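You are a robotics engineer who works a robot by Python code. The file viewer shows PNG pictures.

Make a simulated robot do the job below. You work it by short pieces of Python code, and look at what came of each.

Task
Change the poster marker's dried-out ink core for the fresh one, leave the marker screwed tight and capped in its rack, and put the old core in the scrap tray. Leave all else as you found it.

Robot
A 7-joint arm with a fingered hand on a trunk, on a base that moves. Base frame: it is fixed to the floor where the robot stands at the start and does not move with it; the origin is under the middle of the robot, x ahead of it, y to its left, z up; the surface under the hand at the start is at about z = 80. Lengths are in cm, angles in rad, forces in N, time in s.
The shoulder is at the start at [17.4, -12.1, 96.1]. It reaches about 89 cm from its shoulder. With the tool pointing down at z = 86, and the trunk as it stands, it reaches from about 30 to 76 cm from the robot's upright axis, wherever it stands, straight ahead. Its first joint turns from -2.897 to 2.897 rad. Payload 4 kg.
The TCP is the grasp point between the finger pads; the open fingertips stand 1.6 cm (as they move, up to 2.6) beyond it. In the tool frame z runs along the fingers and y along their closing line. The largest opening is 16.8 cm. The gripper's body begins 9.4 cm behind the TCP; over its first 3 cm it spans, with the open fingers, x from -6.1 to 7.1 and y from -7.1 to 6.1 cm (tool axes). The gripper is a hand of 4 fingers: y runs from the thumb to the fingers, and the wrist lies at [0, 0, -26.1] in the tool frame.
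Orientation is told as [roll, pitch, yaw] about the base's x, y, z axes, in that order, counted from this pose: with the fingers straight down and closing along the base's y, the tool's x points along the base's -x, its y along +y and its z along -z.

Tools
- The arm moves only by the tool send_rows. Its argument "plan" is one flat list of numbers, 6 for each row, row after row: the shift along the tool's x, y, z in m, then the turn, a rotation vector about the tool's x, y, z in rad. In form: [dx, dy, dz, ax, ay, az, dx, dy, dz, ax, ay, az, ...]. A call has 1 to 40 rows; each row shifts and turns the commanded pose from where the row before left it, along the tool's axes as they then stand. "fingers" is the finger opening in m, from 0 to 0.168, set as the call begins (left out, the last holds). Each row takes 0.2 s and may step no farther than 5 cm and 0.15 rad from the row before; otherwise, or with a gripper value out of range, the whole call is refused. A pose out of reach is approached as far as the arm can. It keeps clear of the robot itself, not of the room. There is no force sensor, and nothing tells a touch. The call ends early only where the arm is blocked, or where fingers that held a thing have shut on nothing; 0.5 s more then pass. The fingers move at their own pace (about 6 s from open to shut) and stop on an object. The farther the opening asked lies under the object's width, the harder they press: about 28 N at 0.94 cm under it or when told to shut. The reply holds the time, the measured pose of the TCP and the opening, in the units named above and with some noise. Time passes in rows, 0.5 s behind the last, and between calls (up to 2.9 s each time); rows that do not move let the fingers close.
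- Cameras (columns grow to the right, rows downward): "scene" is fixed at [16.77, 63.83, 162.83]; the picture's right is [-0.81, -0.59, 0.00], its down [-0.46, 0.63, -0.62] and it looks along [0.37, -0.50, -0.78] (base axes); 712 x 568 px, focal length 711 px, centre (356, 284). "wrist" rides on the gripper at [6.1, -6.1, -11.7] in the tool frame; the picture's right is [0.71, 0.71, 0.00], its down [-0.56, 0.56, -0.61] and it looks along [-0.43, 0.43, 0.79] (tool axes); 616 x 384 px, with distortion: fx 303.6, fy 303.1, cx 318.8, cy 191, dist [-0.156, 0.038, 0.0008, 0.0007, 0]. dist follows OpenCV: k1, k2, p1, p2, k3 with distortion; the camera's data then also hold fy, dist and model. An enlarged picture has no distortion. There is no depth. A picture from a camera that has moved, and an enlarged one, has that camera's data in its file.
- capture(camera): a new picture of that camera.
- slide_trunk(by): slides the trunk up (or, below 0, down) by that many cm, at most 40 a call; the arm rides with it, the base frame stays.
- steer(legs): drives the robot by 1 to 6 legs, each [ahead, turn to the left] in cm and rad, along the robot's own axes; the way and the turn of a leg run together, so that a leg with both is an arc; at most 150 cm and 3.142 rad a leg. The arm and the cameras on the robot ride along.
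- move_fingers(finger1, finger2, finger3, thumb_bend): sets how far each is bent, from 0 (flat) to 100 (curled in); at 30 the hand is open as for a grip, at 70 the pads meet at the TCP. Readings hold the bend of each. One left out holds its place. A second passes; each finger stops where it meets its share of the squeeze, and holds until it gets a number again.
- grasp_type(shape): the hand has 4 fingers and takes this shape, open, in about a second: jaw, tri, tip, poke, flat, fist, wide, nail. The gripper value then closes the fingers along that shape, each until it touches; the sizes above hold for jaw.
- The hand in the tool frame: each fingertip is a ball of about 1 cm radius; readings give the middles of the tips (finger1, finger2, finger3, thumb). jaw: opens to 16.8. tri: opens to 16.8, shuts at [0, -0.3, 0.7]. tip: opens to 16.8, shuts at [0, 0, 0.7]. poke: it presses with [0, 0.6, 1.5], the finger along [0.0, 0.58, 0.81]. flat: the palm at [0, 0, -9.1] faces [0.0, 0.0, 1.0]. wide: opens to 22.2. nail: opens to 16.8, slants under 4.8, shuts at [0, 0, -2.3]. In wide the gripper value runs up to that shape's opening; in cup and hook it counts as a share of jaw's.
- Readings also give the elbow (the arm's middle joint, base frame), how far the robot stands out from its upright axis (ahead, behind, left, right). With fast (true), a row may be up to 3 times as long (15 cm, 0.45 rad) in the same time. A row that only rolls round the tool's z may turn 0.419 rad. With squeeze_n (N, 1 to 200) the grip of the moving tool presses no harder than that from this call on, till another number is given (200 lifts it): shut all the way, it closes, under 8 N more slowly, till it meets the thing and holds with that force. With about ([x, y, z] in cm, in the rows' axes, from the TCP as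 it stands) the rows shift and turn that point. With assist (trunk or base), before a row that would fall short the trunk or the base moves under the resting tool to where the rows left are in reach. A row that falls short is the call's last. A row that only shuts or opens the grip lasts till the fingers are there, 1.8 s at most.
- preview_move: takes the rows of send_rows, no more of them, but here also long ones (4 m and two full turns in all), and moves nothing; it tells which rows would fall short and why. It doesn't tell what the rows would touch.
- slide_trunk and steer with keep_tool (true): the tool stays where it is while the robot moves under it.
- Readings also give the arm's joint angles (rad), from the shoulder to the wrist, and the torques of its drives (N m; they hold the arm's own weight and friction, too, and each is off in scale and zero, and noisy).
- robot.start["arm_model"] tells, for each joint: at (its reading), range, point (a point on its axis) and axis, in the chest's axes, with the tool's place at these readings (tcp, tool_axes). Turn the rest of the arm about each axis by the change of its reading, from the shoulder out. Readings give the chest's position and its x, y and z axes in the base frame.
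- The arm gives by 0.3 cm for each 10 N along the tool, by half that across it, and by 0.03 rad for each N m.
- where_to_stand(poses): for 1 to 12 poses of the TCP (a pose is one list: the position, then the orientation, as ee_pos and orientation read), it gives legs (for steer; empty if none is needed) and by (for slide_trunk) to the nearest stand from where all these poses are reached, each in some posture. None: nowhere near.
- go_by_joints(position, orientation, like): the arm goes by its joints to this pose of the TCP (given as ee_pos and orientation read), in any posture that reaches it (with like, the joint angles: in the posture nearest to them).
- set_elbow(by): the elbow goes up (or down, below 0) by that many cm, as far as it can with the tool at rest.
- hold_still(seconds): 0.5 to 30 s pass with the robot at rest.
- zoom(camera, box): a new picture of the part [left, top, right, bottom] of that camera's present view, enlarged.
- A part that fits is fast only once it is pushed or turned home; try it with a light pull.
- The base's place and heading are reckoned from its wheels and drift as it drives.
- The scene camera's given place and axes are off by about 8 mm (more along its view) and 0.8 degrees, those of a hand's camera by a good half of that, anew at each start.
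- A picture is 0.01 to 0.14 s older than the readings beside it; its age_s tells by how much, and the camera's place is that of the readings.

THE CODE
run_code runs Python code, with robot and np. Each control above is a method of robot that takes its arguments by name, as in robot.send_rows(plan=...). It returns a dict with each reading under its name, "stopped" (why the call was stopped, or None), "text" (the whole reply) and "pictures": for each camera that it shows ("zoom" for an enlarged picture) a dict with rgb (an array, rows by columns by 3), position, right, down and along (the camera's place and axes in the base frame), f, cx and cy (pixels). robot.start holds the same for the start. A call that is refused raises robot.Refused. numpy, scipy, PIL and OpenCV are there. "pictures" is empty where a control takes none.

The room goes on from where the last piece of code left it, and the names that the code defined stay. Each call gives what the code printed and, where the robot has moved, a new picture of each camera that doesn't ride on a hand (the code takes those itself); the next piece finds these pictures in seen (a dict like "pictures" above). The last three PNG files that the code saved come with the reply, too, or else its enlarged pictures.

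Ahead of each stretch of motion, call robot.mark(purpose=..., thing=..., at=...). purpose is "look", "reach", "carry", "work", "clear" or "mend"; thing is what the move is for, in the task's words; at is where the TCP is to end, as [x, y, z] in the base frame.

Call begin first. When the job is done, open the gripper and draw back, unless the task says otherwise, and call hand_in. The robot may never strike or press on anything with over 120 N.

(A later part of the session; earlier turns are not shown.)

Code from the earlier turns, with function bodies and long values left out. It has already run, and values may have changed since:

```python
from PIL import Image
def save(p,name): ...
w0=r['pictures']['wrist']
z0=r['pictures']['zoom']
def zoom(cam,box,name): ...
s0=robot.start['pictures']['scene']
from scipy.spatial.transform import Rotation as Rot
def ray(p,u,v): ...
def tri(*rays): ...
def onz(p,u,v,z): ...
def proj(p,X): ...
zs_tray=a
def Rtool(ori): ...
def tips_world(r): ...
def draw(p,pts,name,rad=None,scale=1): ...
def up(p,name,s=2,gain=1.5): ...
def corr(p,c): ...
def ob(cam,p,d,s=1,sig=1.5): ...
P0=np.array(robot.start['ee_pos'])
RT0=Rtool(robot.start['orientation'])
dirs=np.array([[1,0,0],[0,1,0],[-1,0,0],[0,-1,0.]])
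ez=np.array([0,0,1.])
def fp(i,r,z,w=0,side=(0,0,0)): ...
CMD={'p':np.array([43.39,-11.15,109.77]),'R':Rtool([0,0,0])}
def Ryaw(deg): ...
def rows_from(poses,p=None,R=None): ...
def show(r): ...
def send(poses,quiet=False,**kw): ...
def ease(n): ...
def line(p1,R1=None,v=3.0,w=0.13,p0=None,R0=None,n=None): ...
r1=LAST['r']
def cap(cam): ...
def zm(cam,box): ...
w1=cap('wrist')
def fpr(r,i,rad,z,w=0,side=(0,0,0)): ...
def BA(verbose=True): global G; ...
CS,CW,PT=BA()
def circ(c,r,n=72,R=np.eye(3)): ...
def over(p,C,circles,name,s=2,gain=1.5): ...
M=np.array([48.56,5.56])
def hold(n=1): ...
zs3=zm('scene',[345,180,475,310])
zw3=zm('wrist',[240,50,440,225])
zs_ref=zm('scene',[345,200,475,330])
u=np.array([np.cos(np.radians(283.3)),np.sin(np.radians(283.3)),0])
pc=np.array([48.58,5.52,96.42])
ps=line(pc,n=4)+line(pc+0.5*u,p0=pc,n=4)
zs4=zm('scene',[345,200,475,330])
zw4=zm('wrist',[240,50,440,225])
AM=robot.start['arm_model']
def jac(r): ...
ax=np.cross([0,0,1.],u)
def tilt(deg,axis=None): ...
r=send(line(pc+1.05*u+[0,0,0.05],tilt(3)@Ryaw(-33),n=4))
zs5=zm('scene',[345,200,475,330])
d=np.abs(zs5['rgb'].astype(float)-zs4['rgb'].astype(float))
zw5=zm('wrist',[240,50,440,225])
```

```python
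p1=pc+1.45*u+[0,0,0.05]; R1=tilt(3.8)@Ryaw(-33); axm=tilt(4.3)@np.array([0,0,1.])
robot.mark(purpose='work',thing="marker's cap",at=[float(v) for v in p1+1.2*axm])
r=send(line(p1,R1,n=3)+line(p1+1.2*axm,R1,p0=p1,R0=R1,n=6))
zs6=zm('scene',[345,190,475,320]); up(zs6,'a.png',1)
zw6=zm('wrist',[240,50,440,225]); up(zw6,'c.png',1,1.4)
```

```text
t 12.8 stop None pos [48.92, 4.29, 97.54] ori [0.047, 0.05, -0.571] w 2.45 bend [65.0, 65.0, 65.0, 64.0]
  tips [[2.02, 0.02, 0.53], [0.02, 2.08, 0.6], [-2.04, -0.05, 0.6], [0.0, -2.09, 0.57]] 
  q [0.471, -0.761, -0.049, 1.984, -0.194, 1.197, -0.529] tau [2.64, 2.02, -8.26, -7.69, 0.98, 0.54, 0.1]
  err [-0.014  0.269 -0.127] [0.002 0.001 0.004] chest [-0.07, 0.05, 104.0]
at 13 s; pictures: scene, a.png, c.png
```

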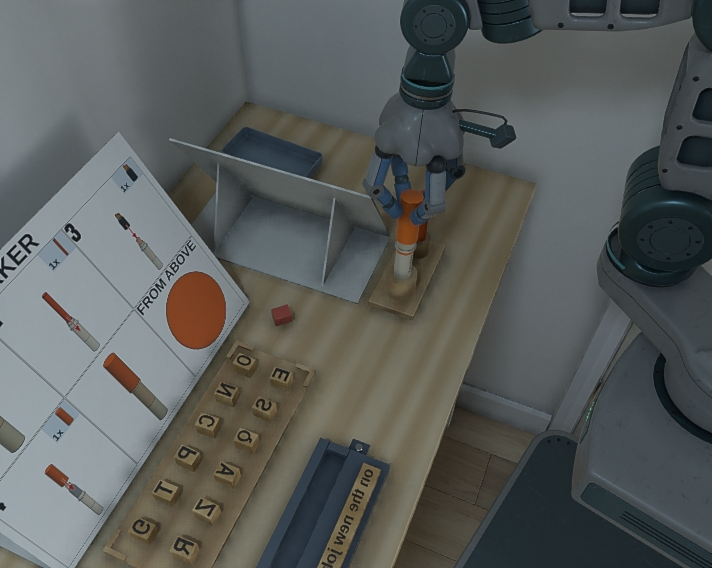

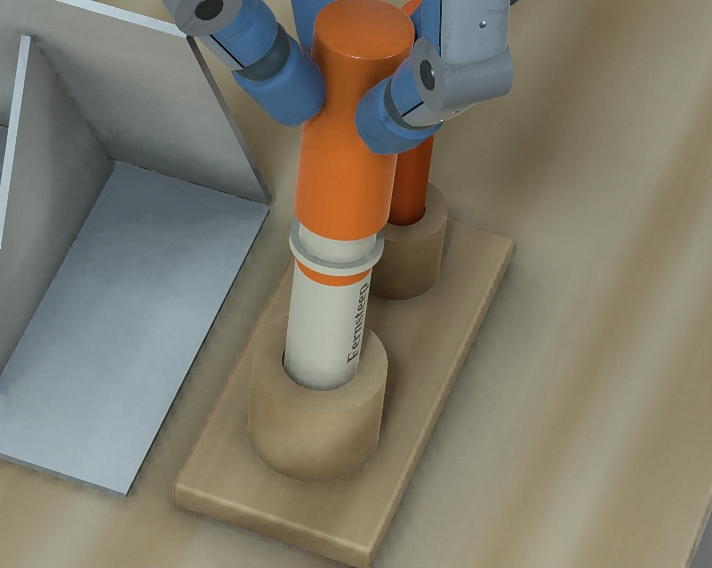

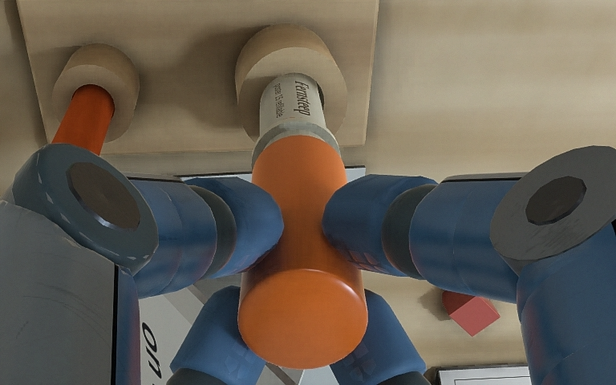

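```python
from scipy.interpolate import PchipInterpolator
def path(pts,Rs=None,v=2.5,w=0.13,n=None):
    P=np.array([CMD['p']]+[np.array(p,float) for p in pts]);R0=CMD['R']
    Rs=[R0]+([R0]*len(pts) if Rs is None else list(Rs))
    RV=np.array([Rot.from_matrix(R@R0.T).as_rotvec() for R in Rs])
    seg=np.maximum(np.linalg.norm(np.diff(P,axis=0),axis=1)/v,np.linalg.norm(np.diff(RV,axis=0),axis=1)/w)
    s=np.r_[0,np.cumsum(seg)];f=PchipInterpolator(s,np.c_[P,RV])
    if n is None: n=int(np.ceil(1.6*s[-1]))
    return [(x[:3],Rot.from_rotvec(x[3:]).as_matrix()@R0) for x in f(ease(n)*s[-1])]
robot.mark(purpose='work',thing="marker's cap",at=[48.58,5.52,104.8])
pa=CMD['p']+0.7*axm
r=send(path([pa,[48.58,5.52,100.3],[48.58,5.52,104.8]],[CMD['R'],Ryaw(-33),Ryaw(-33)],v=0.9))
r7=r
zs7=zm('scene',[335,140,495,300]); up(zs7,'a.png',2)
zw7=zm('wrist',[240,20,440,225]); up(zw7,'c.png',2,1.4)
```

```text
t 16.1 stop None pos [48.61, 5.54, 104.81] ori [-0.002, -0.001, -0.576] w 2.45 bend [65.0, 65.0, 65.0, 64.0]
  tips [[2.02, 0.02, 0.53], [0.02, 2.08, 0.6], [-2.04, -0.05, 0.6], [0.0, -2.09, 0.57]] 
  q [0.377, -0.787, -0.11, 1.794, 0.01, 1.457, -0.595] tau [-0.52, -0.44, -6.99, -7.21, 0.07, 0.02, 0.04]
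  err [0.03 0.02 0.01] [-0.002  0.    -0.   ] chest [-0.04, 0.1, 104.04]
at 16 s; pictures: scene, a.png, c.png
```

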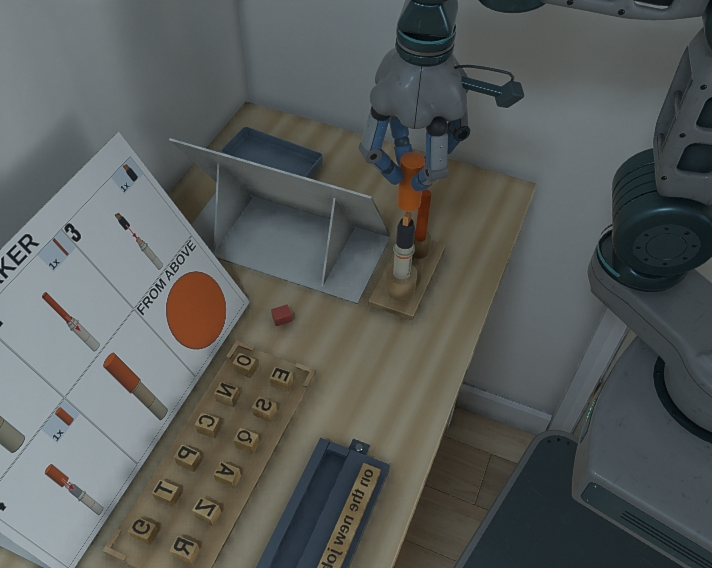

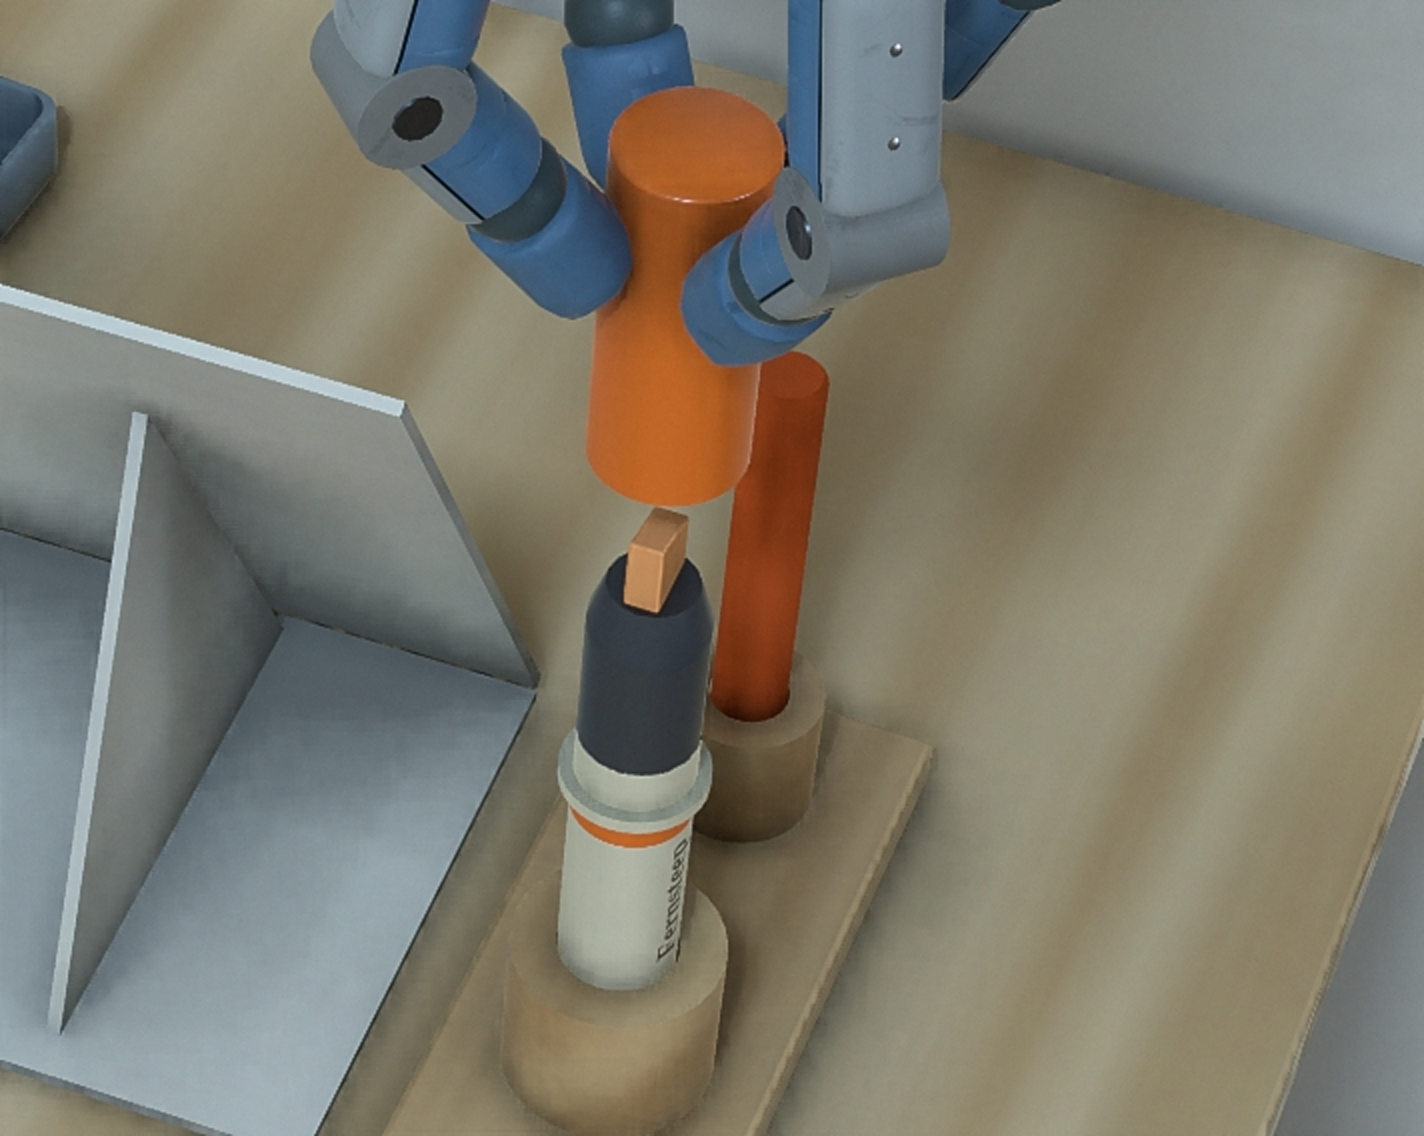

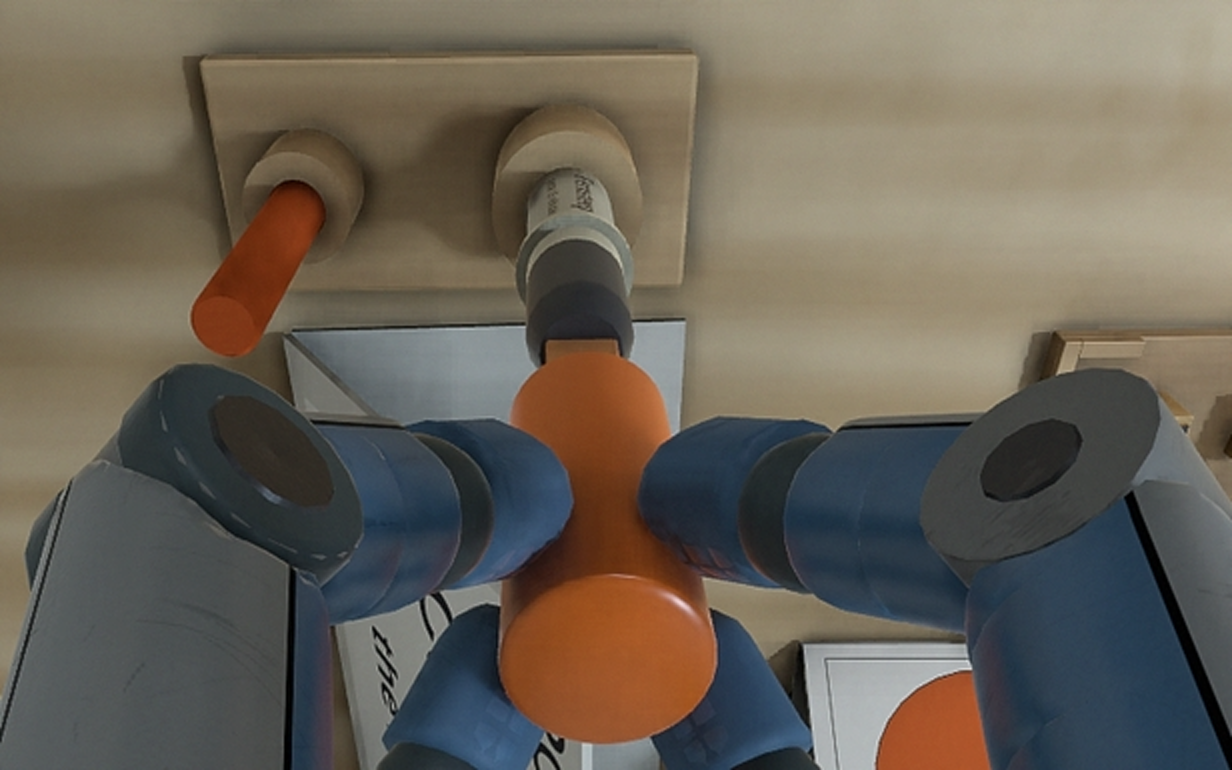

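```python
def tcirc(r,z,rad,off=(0,0)):
    R=Rtool(r['orientation']);return circ(np.array(r['ee_pos'])+R@np.array([off[0],off[1],z]),rad,R=R)
cs=[circ([*M,90.2],1.5),circ([*M,91.2],1.2),circ([*M,94.2],1.2),circ([*M,95.3],0.85),circ([*M,85],2.15),circ(PT['core'],0.75),tcirc(r7,-0.95,1.42),tcirc(r7,6.25,1.45),np.array([PT[n] for n in PT if n!='cap'])]
over(zs7,CS,cs,'a.png'); over(zw7,CW,cs,'b.png')
S0=corr(s0,CS)
for n,uv in [('tablecorner',(535,184)),('tc2',(248,101)),('edge',(393,566)),('stick',(322,440)),('stick',(390,464)),('tab',(359,447))]: print(n,onz(S0,*uv,80.1))
ZT=corr(zs_tray,CS)
for uv in [(265,95),(467,163),(203,157),(428,227)]: print('tray rim',onz(ZT,*uv,82.3))
print('board far top',onz(ZT,72,126,98.0),'tray foot',onz(ZT,465,190,80.1))
Z0=corr(z0,CS); print('rack foot',[onz(Z0,349,532,z) for z in (80,80.1,80.2)],PT['c1'])
print(r7['robot x, y, heading'],r7['chest axes'])
```

```text
tablecorner [ 43.259 -27.471  80.1  ]
tc2 [ 96.746 -15.504  80.1  ]
edge [27.497 38.538 80.1  ]
stick [43.424 31.001 80.1  ]
stick [34.675 28.586 80.1  ]
tab [39.096 29.009 80.1  ]
tray rim [90.22  -7.586 82.3  ]
tray rim [ 75.003 -10.297  82.3  ]
tray rim [89.245 -0.376 82.3  ]
tray rim [73.25  -3.959 82.3  ]
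board far top [82.396 14.215 98.   ] tray foot [ 75.053 -10.062  80.1  ]
rack foot [array([44.424,  8.38 , 80.   ]), array([44.39 ,  8.445, 80.1  ]), array([44.357,  8.511, 80.2  ])] [44.391  8.62  81.225]
[0.13, 0.28, 0.004] [[1.0, 0.0, 0.0], [0.0, 1.0, 0.0], [0.0, 0.0, 1.0]]
at 16 s; pictures: a.png, b.png
```

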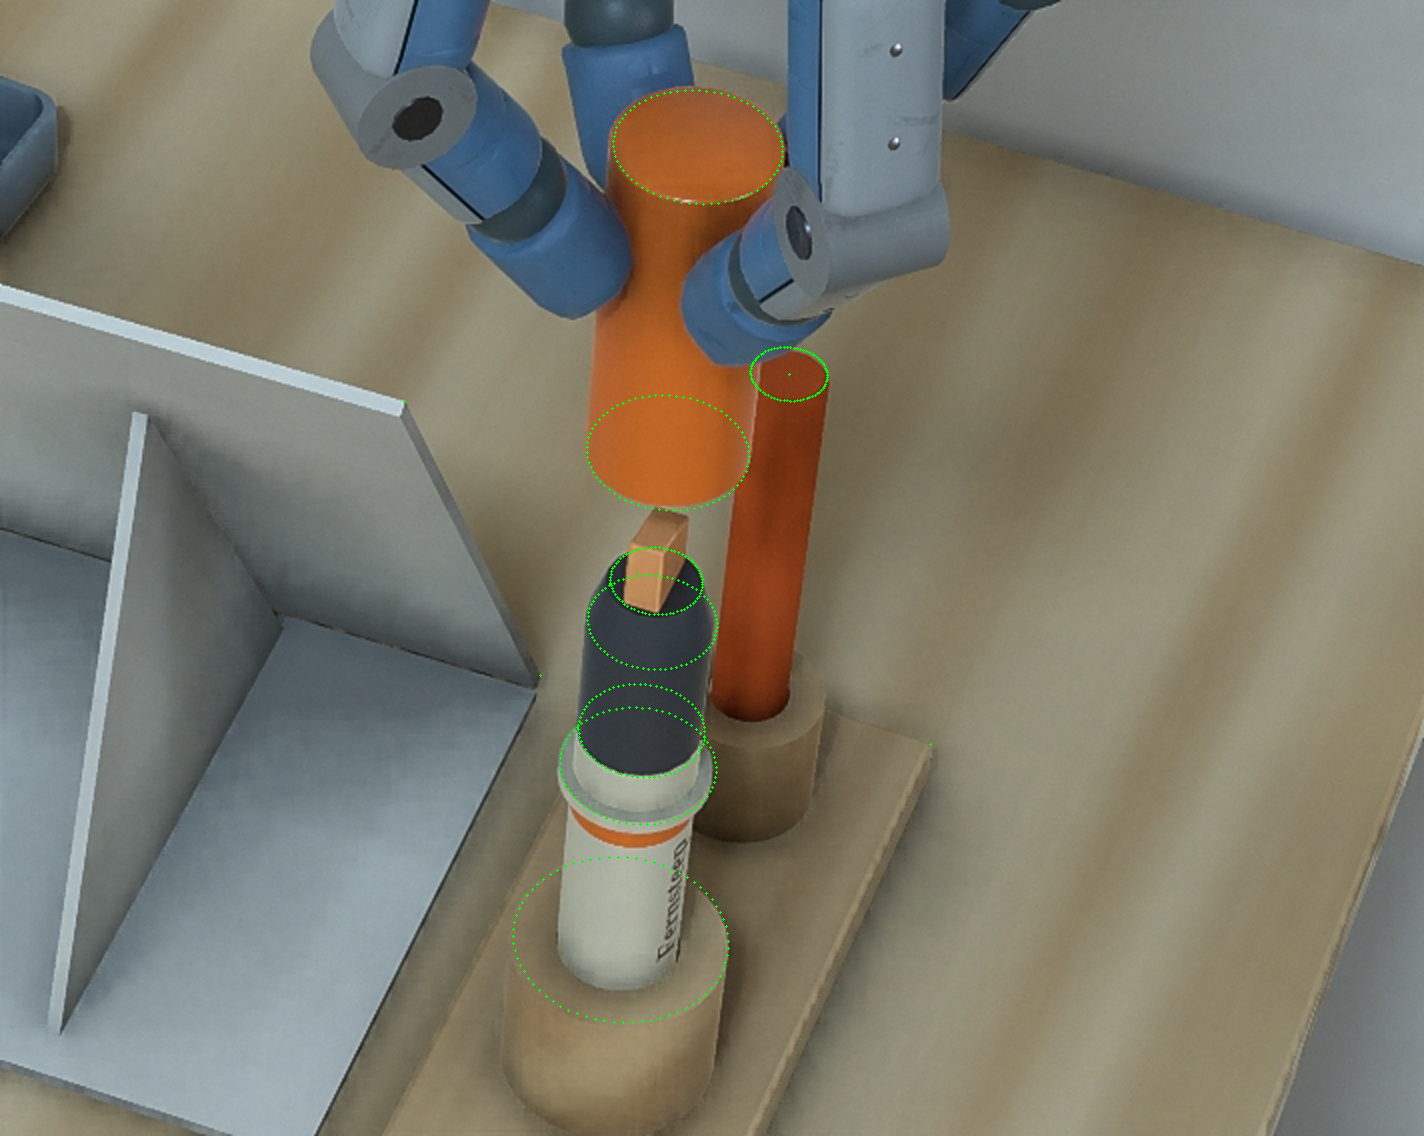

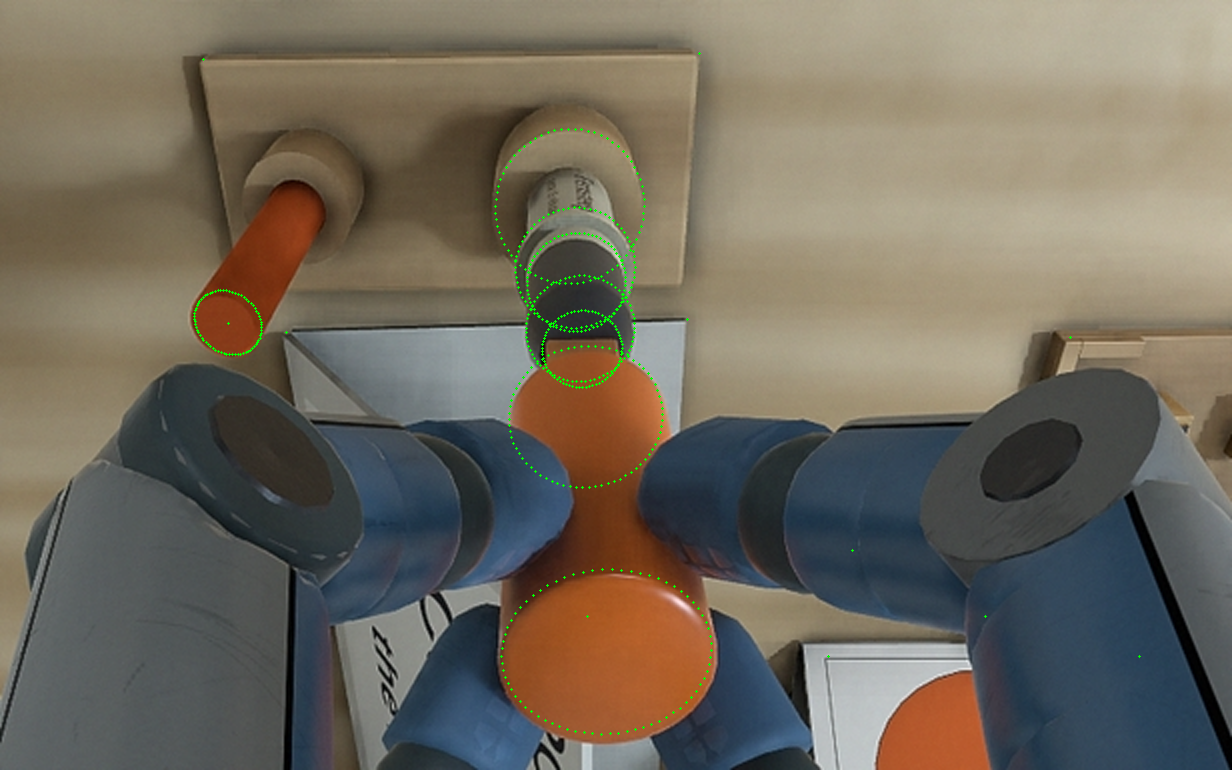

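```python
CAPXY=np.array([52.0,18.3])
robot.mark(purpose='carry',thing="marker's cap",at=[52.0,18.3,86.3])
ps=path([[48.4,9.5,105.0],[50.2,16.5,101.0],[*CAPXY,93],[*CAPXY,87.0]],v=3.2)
ps+=line([*CAPXY,86.32],p0=ps[-1][0],n=3)
print(len(ps),robot.preview_move(plan=rows_from(ps))['text'])
r=send(ps); r8=r
uv=proj(S0,[*CAPXY,84]);zs8=zm('scene',[uv[0]-60,uv[1]-55,uv[0]+60,uv[1]+45])
zw8=zm('wrist',[240,50,440,225])
cs=[circ([*CAPXY,80.2],1.45),tcirc(r,-1.0,1.42)]
over(zs8,CS,cs,'a.png',1); over(zw8,CW,cs,'b.png',1)
w8=cap('wrist'); up(w8,'c.png',2,1.2)
```

```text
17 every row is in reach
fingertips at the last pose, as now bent (base frame): [[50.2, 19.5, 85.7], [53.1, 20.1, 85.7], [53.7, 17.2, 85.7], [50.9, 16.7, 85.7]]
t 20.1 stop None pos [51.99, 18.34, 86.32] ori [-0.002, -0.001, -0.576] w 2.45 bend [65.0, 65.0, 65.0, 64.0]
  tips [[2.02, 0.02, 0.53], [0.02, 2.08, 0.6], [-2.04, -0.05, 0.6], [0.0, -2.09, 0.57]] 
  q [0.211, -0.845, 0.347, 1.895, 0.002, 0.901, -0.363] tau [-0.52, 0.02, -11.6, -5.97, 0.05, 0.08, 0.04]
  err [-0.01  0.04  0.  ] [-0.002  0.    -0.   ] chest [-0.1, -0.01, 103.91]
at 20 s; pictures: scene, a.png, b.png, c.png
```

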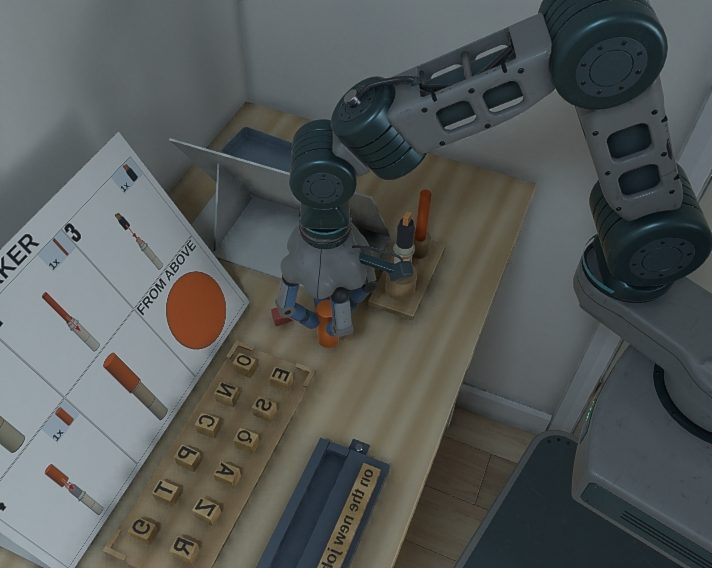

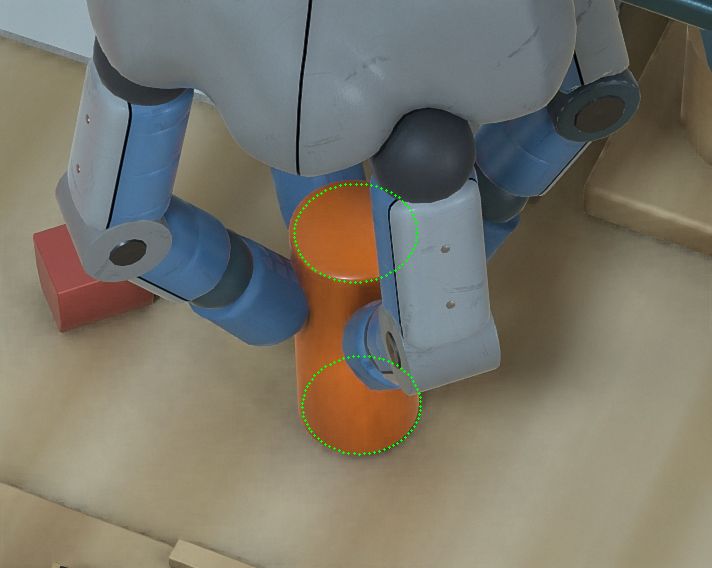

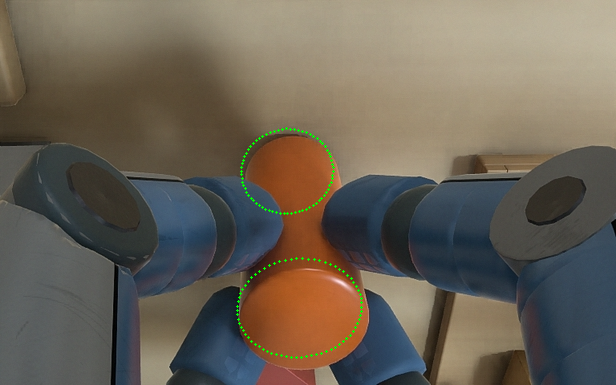

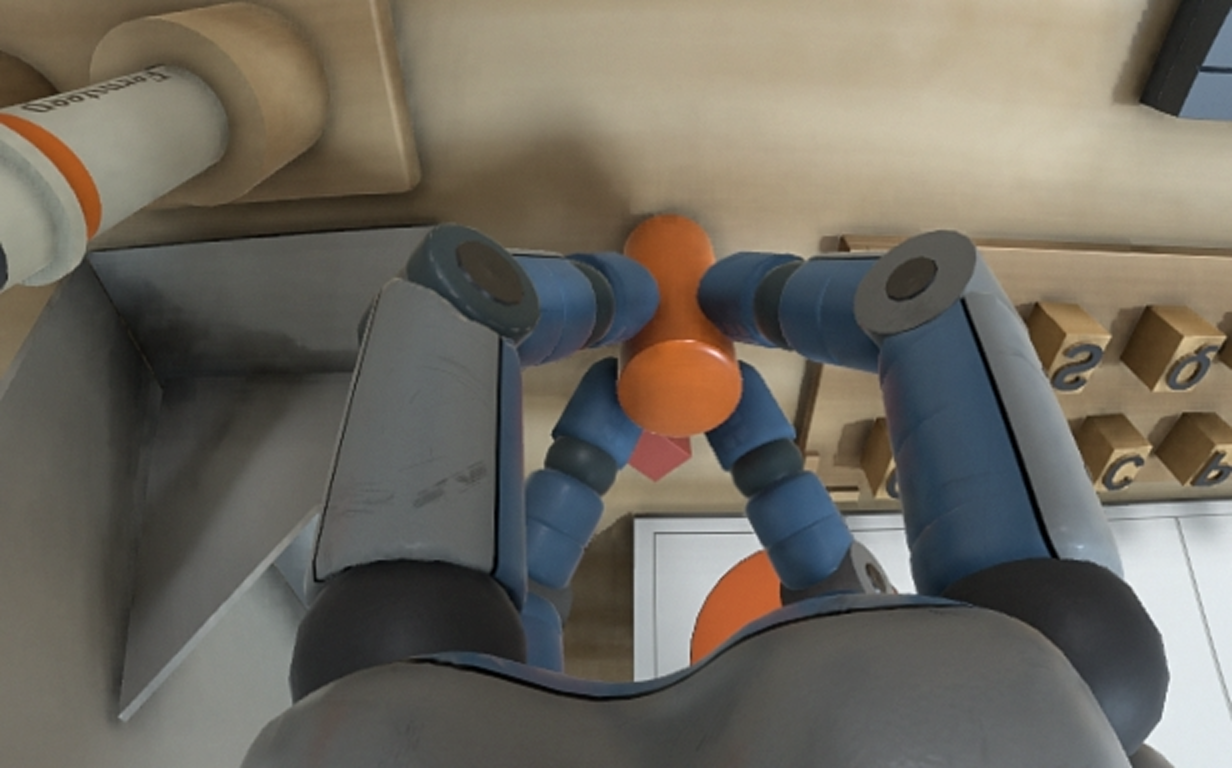

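```python
CAMT=np.array([6.1,-6.1,-11.7])
def pose_from_pic(p):
    Rc=np.stack([p['right'],p['down'],p['along']],1);R=Rc@RCT.T
    return np.array(p['position'])-R@CAMT,R
RCT=RT0.T@np.stack([w0['right'],w0['down'],w0['along']],1); CAMT=RT0.T@(w0['position']-P0); print(CAMT)
for p_,r_ in [(w1,r1),(zw7,r7),(zw8,r8),(w8,r8)]:
    a_,b_=pose_from_pic(p_);print(a_,r_['ee_pos'],Rot.from_matrix(b_@Rtool(r_['orientation']).T).as_rotvec())
print({k:v for k,v in zw8.items() if k in('f','cx','cy')},{k:v for k,v in zw7.items() if k in('f','cx','cy')})
r=send(line(CMD['p']+[0,0,-0.17],n=1))
```

```text
[  6.135  -6.256 -11.614]
[ 48.558   5.548 103.009] [48.52, 5.48, 103.02] [ 0.    -0.     0.001]
[ 48.614   5.543 104.805] [48.61, 5.54, 104.81] [ 0.002 -0.    -0.001]
[52.087 18.453 86.472] [51.99, 18.34, 86.32] [ 0.003 -0.001 -0.   ]
[52.087 18.453 86.472] [51.99, 18.34, 86.32] [ 0.003 -0.001 -0.   ]
{'f': 631.2, 'cx': 260.0, 'cy': 312.3} {'f': 530.4, 'cx': 267.0, 'cy': 323.9}
t 20.8 stop None pos [52.0, 18.36, 86.13] ori [-0.002, -0.001, -0.576] w 2.45 bend [65.0, 65.0, 65.0, 64.0]
  tips [[2.02, 0.02, 0.53], [0.02, 2.08, 0.6], [-2.04, -0.05, 0.6], [0.0, -2.09, 0.57]] 
  q [0.211, -0.845, 0.353, 1.897, 0.002, 0.895, -0.363] tau [-0.41, -0.01, -11.91, -6.18, 0.0, 0.03, 0.04]
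  err [ 0.    0.06 -0.02] [-0.002  0.    -0.   ] chest [-0.1, -0.01, 103.91]
at 21 s; pictures: scene
```

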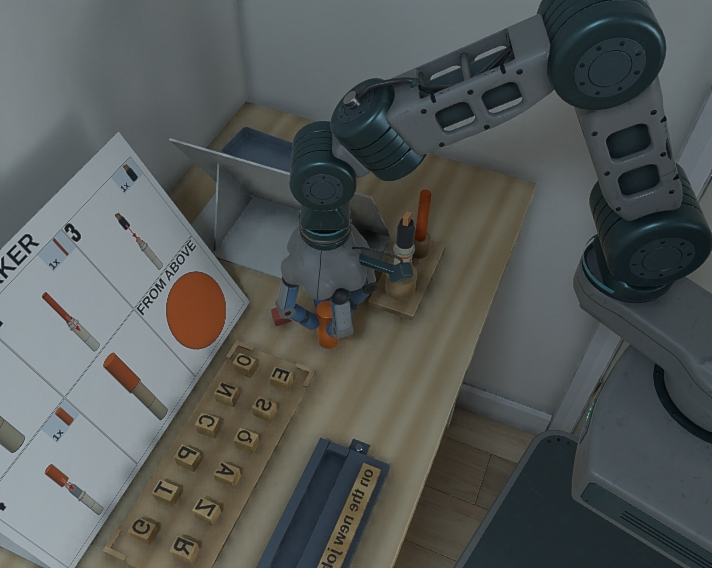

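```python
r9=r
w9=cap('wrist'); print(pose_from_pic(w9)[0]); print(pose_from_pic(cap('wrist'))[0])
LM=np.array([PT[n] for n in PT if n!='cap'])
zw9=zm('wrist',[290,80,490,290])
cs=[circ([*CAPXY,80.0],1.45),LM]
over(zw9,CW,cs,'a.png',2)
zs9=zm('scene',[uv[0]-40,uv[1]-25,uv[0]+40,uv[1]+40]); up(zs9,'b.png',1)
up(zm('wrist',[295,85,375,135]),'c.png',1)
```

```text
[52.101 18.423 86.225]
[52.101 18.423 86.225]
at 21 s; pictures: a.png, b.png, c.png
```

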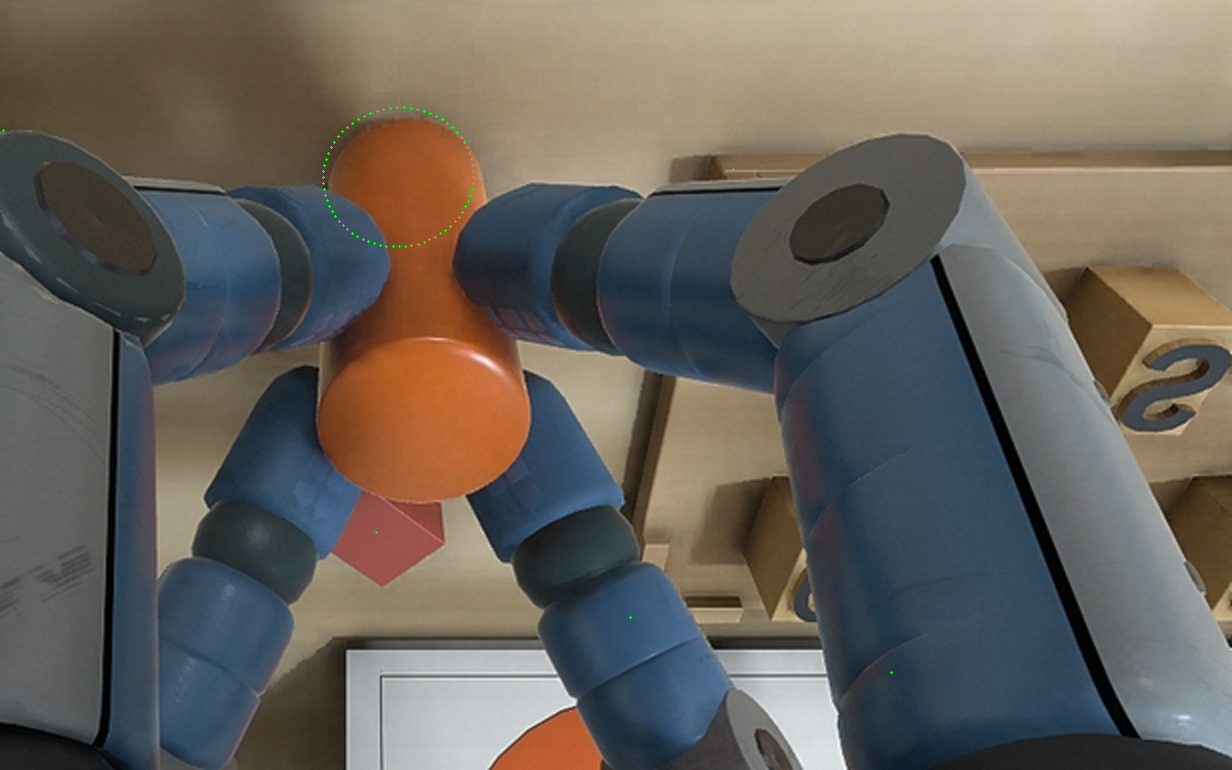

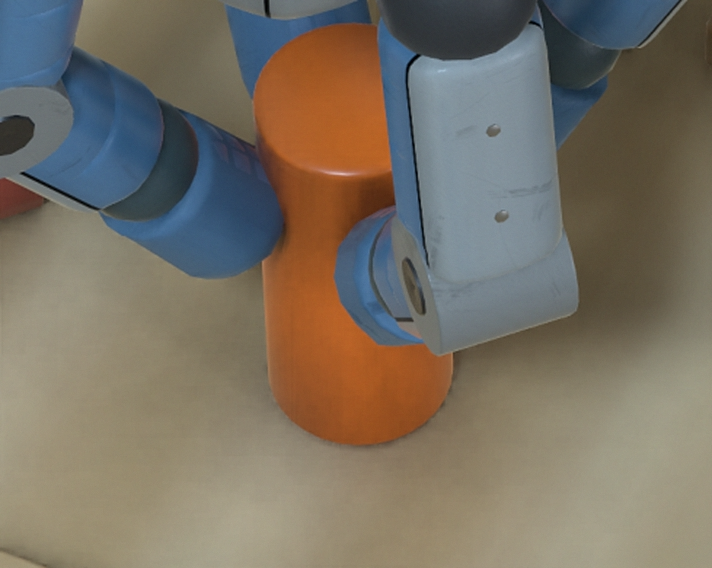

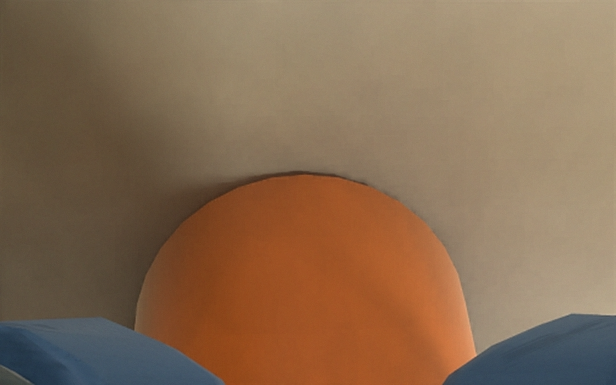

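```python
def to_tool(r,X): return Rtool(r['orientation']).T@(np.array(X)-np.array(r['ee_pos']))
def onplane_tool(p,C,r,uv,axis,val):
    o,d=ray(corr(p,C),*uv);R=Rtool(r['orientation']);o=to_tool(r,o);d=R.T@d
    return o+d*(val-o[axis])/d[axis]
print('f2',onplane_tool(zs7,CS,r7,(209,59),0,1.08),'f1',onplane_tool(zw7,CW,r7,(515.5,230.5),1,-1.08),'th',onplane_tool(zw7,CW,r7,(136,225),0,1.09))
for uv_ in [(1095,369),(1158,410),(1130,490),(980,562),(921,520),(960,430)]: print('f1 rim',onplane_tool(zw7,CW,r7,np.array(uv_)/2,1,-1.05))
for uv_ in [(190,365),(155,400),(200,490),(320,568),(360,530),(300,415)]: print('th rim',onplane_tool(zw7,CW,r7,np.array(uv_)/2,0,1.05))
# finger model
def knuckle(rt,zt=0.6,base=(4.5,-9.8),L1=5.7,L2=5.97):
    d=np.hypot(rt-base[0],zt-base[1]);a=np.arctan2(rt-base[0],zt-base[1])+np.arccos((L1**2+d*d-L2**2)/(2*L1*d))
    return base[0]+L1*np.sin(a),base[1]+L1*np.cos(a)
print(knuckle(2.07),knuckle(3.89,.67),knuckle(9.3,.68),knuckle(1.83))
bt,bb=PT['bt'],PT['bb'];bx=np.array([82.4,14.2,98.0])-bt;bx/=np.linalg.norm(bx);bn=np.cross(bx,(bt-bb)/np.linalg.norm(bt-bb));bn*=np.sign(bn[1])
BOARD=np.array([bt+(bb-bt)*t+bn*k for t in np.linspace(0,1,60) for k in (0,0.4)]+[bt+bx*t+bn*k for t in np.linspace(0,30,100) for k in (0,.4)])
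def segd(P,a,b):
    t=np.clip((P-a)@(b-a)/((b-a)@(b-a)),0,1);return np.linalg.norm(P-a-t[:,None]*(b-a),axis=1)
def clear(p,R,rt,P=None):
    P=BOARD if P is None else P
    Q=(P-p)@R;k=knuckle(rt);m=1e9
    for i in range(4):
        d=dirs[i];B=d*4.5-ez*9.8;K=d*k[0]+ez*k[1];Tp=d*rt+ez*0.6;s=np.cross(ez,d)
        m=min(m,segd(Q,B,K).min()-1.2,segd(Q,K,Tp).min()-1.05)
        q=Q-K;a=np.abs(q@s)-1.08;b=np.hypot(q@d,q@ez)-1.12
        m=min(m,(np.hypot(np.maximum(a,0),np.maximum(b,0))+np.minimum(np.maximum(a,b),0)).min())
    return m
ub=np.array([np.cos(np.radians(194)),np.sin(np.radians(194)),0]);axb=np.cross([0,0,1.],ub)
for zt in (94.1,94.4,94.6):
  for th in (3.3,3.8,4.3):
    p=np.array([*M,zt])+ub*((zt-83)*np.tan(np.radians(th))+0.1)
    print(zt,th,np.round([clear(p,tilt(th,axb)@Ryaw(y),1.83) for y in range(-33,57,9)],2))
print([ (y,round(clear(np.array([*M,94.4]),Ryaw(y),2.9),2)) for y in range(-58,-5,5)])
```

```text
f2 [ 1.08   5.603 -4.152] f1 [ 5.577 -1.08  -4.179] th [ 1.09  -5.642 -4.194]
f1 rim [ 6.405 -1.05  -3.574]
f1 rim [ 6.507 -1.05  -4.525]
f1 rim [ 5.991 -1.05  -5.144]
f1 rim [ 4.816 -1.05  -4.884]
f1 rim [ 4.571 -1.05  -3.935]
f1 rim [ 5.262 -1.05  -3.116]
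th rim [ 1.05 -6.53 -3.86]
th rim [ 1.05  -6.609 -4.651]
th rim [ 1.05  -6.013 -5.282]
th rim [ 1.05  -4.911 -5.145]
th rim [ 1.05  -4.644 -4.262]
th rim [ 1.05  -5.514 -3.284]
(np.float64(5.607955750965294), np.float64(-4.20871803126484)) (np.float64(6.757654607119354), np.float64(-4.56616816520126)) (np.float64(7.670969081672764), np.float64(-5.06344480839974)) (np.float64(5.414812191060143), np.float64(-4.173889562487443))
94.1 3.3 [ 2.64  2.09  1.4   0.65 -0.08 -0.32 -0.3   0.22  1.12  1.96]
94.1 3.8 [ 2.75  2.2   1.49  0.74  0.02 -0.19 -0.17  0.25  1.17  2.04]
94.1 4.3 [ 2.86  2.31  1.57  0.81  0.14 -0.06 -0.03  0.29  1.22  2.11]
94.4 3.3 [ 2.71  2.18  1.54  0.79  0.09 -0.09 -0.06  0.23  1.12  1.97]
94.4 3.8 [2.83 2.29 1.62 0.87 0.12 0.03 0.06 0.31 1.17 2.04]
94.4 4.3 [2.92 2.4  1.71 0.96 0.2  0.16 0.19 0.41 1.24 2.11]
94.6 3.3 [2.77 2.24 1.64 0.89 0.13 0.08 0.12 0.34 1.14 1.98]
94.6 3.8 [2.85 2.35 1.72 0.96 0.23 0.19 0.23 0.44 1.2  2.05]
94.6 4.3 [2.94 2.46 1.81 1.04 0.34 0.31 0.35 0.55 1.28 2.13]
[(-58, np.float64(0.27)), (-53, np.float64(0.71)), (-48, np.float64(1.14)), (-43, np.float64(1.57)), (-38, np.float64(1.93)), (-33, np.float64(1.62)), (-28, np.float64(1.3)), (-23, np.float64(0.99)), (-18, np.float64(0.66)), (-13, np.float64(0.33)), (-8, np.float64(0.01))]
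at 21 s; pictures: none, as the robot has not moved
```

```python
def ypath(pts,y0,v=3.0,w=0.14,k=1.25,n=None):
    # pts: rows of x,y,z,yaw(deg); upright hand
    P=np.array([[*CMD['p'],y0]]+[list(p) for p in pts],float)
    seg=np.maximum(np.linalg.norm(np.diff(P[:,:3],axis=0),axis=1)/v,np.abs(np.radians(np.diff(P[:,3])))/w)
    s=np.r_[0,np.cumsum(seg)];f=PchipInterpolator(s,P)
    n=int(np.ceil(s[-1]))+2 if n is None else n
    while True:
        X=f(trap(n)*s[-1]);D=np.diff(np.r_[P[:1],X],axis=0)
        if np.abs(np.radians(D[:,3])).max()<0.149 and np.linalg.norm(D[:,:3],axis=1).max()<min(4.8,v*1.3): break
        n+=1
    return [(x[:3],Ryaw(x[3])) for x in X]
def trap(n,m=3):
    v=np.minimum(1,np.minimum(np.arange(1,n+1),np.arange(n,0,-1))/(m+0.5));return np.cumsum(v)/v.sum()
robot.mark(purpose='clear',thing="marker's cap",at=[52.0,18.3,86.07])
r=send(line(CMD['p']+[0,0,-0.07],n=1)+hold(2),fingers=0.044)
CAPZ=CMD['p'][2]
zs10=zm('scene',[uv[0]-40,uv[1]-25,uv[0]+40,uv[1]+40]); up(zs10,'b.png',1)
ps=ypath([[*CAPXY,90.5,-36],[51.2,16.5,97,-80],[49.8,11,101,-150],[*M,100.3,-220],[*M,94.5,-223]],-33,v=2.2)
print(len(ps),min(clear(p,R,3.2) for p,R in ps),robot.preview_move(plan=rows_from(ps))['text'])
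```

```text
t 22.2 stop None pos [52.01, 18.37, 86.1] ori [-0.002, -0.001, -0.576] w 4.47 bend [60.0, 60.0, 60.0, 59.0]
  tips [[3.04, -0.02, 0.76], [-0.07, 3.22, 0.65], [-3.15, 0.07, 0.69], [-0.02, -3.05, 0.59]] 
  q [0.211, -0.845, 0.353, 1.897, 0.002, 0.894, -0.363] tau [-0.73, -0.32, -11.51, -6.08, 0.03, 0.04, 0.03]
  err [ 0.01  0.07 -0.05] [-0.002  0.    -0.   ] chest [-0.1, -0.01, 103.91]
36 1.4135090159605646 every row is in reach
fingertips at the last pose, as now bent (base frame): [[50.8, 3.5, 93.8], [46.4, 3.3, 93.8], [46.2, 7.8, 93.8], [50.7, 7.9, 93.9]]
at 22 s; pictures: scene, b.png
```

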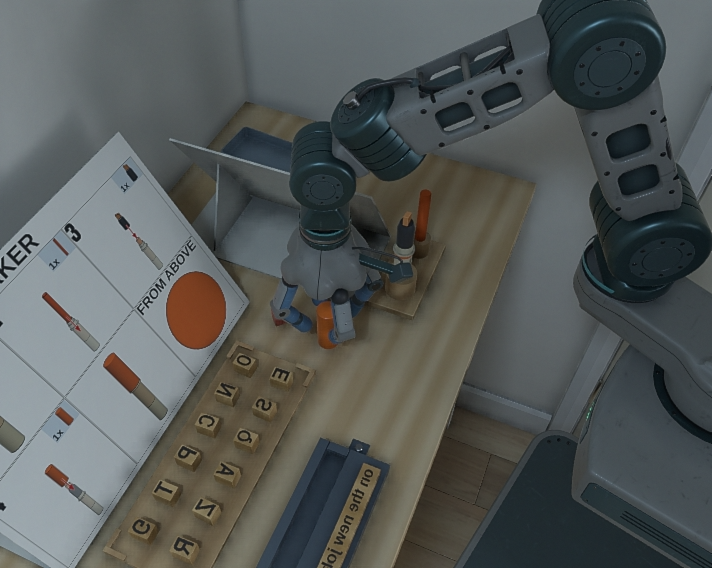

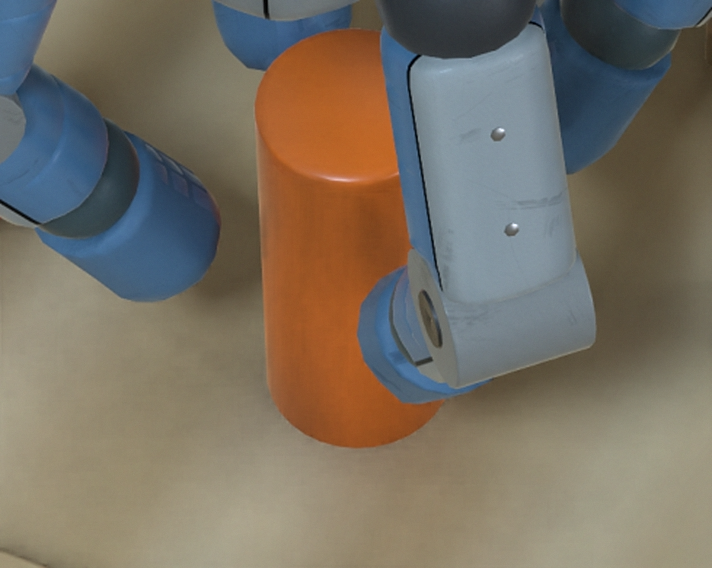

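```python
robot.mark(purpose='reach',thing="marker's nib section",at=[48.56,5.56,94.5])
r=send(ps); r11=r
BOXM=[345,185,465,305]
zs11=zm('scene',BOXM)
zw11=zm('wrist',[260,70,420,230])
cs=[circ([*M,90.2],1.5),circ([*M,91.2],1.2),circ([*M,94.2],1.2),circ([*M,95.3],0.85),circ([*M,85],2.15),LM]
over(zs11,CS,cs,'a.png',1); over(zw11,CW,cs,'b.png')
print(pose_from_pic(zw11)[0])
zcap=zm('scene',[uv[0]-40,uv[1]-25,uv[0]+40,uv[1]+40]); over(zcap,CS,[circ([*CAPXY,80.05],1.45),circ([*CAPXY,87.2],1.42)],'c.png',1)
```

```text
t 29.8 stop None pos [48.66, 5.52, 94.53] ori [0.001, -0.002, 2.393] w 4.47 bend [60.0, 60.0, 59.0, 59.0]
  tips [[3.15, -0.03, 0.66], [-0.07, 3.22, 0.65], [-3.15, 0.07, 0.69], [-0.02, -3.05, 0.59]] 
  q [0.01, -0.229, -0.15, 2.201, -0.002, 1.094, 2.539] tau [-0.46, -0.23, -6.48, -6.46, 0.03, -0.09, 0.02]
  err [ 0.1  -0.04  0.03] [0.001 0.002 0.002] chest [-0.01, 0.06, 104.04]
[48.289  5.489 94.455]
at 30 s; pictures: scene, a.png, b.png, c.png
```

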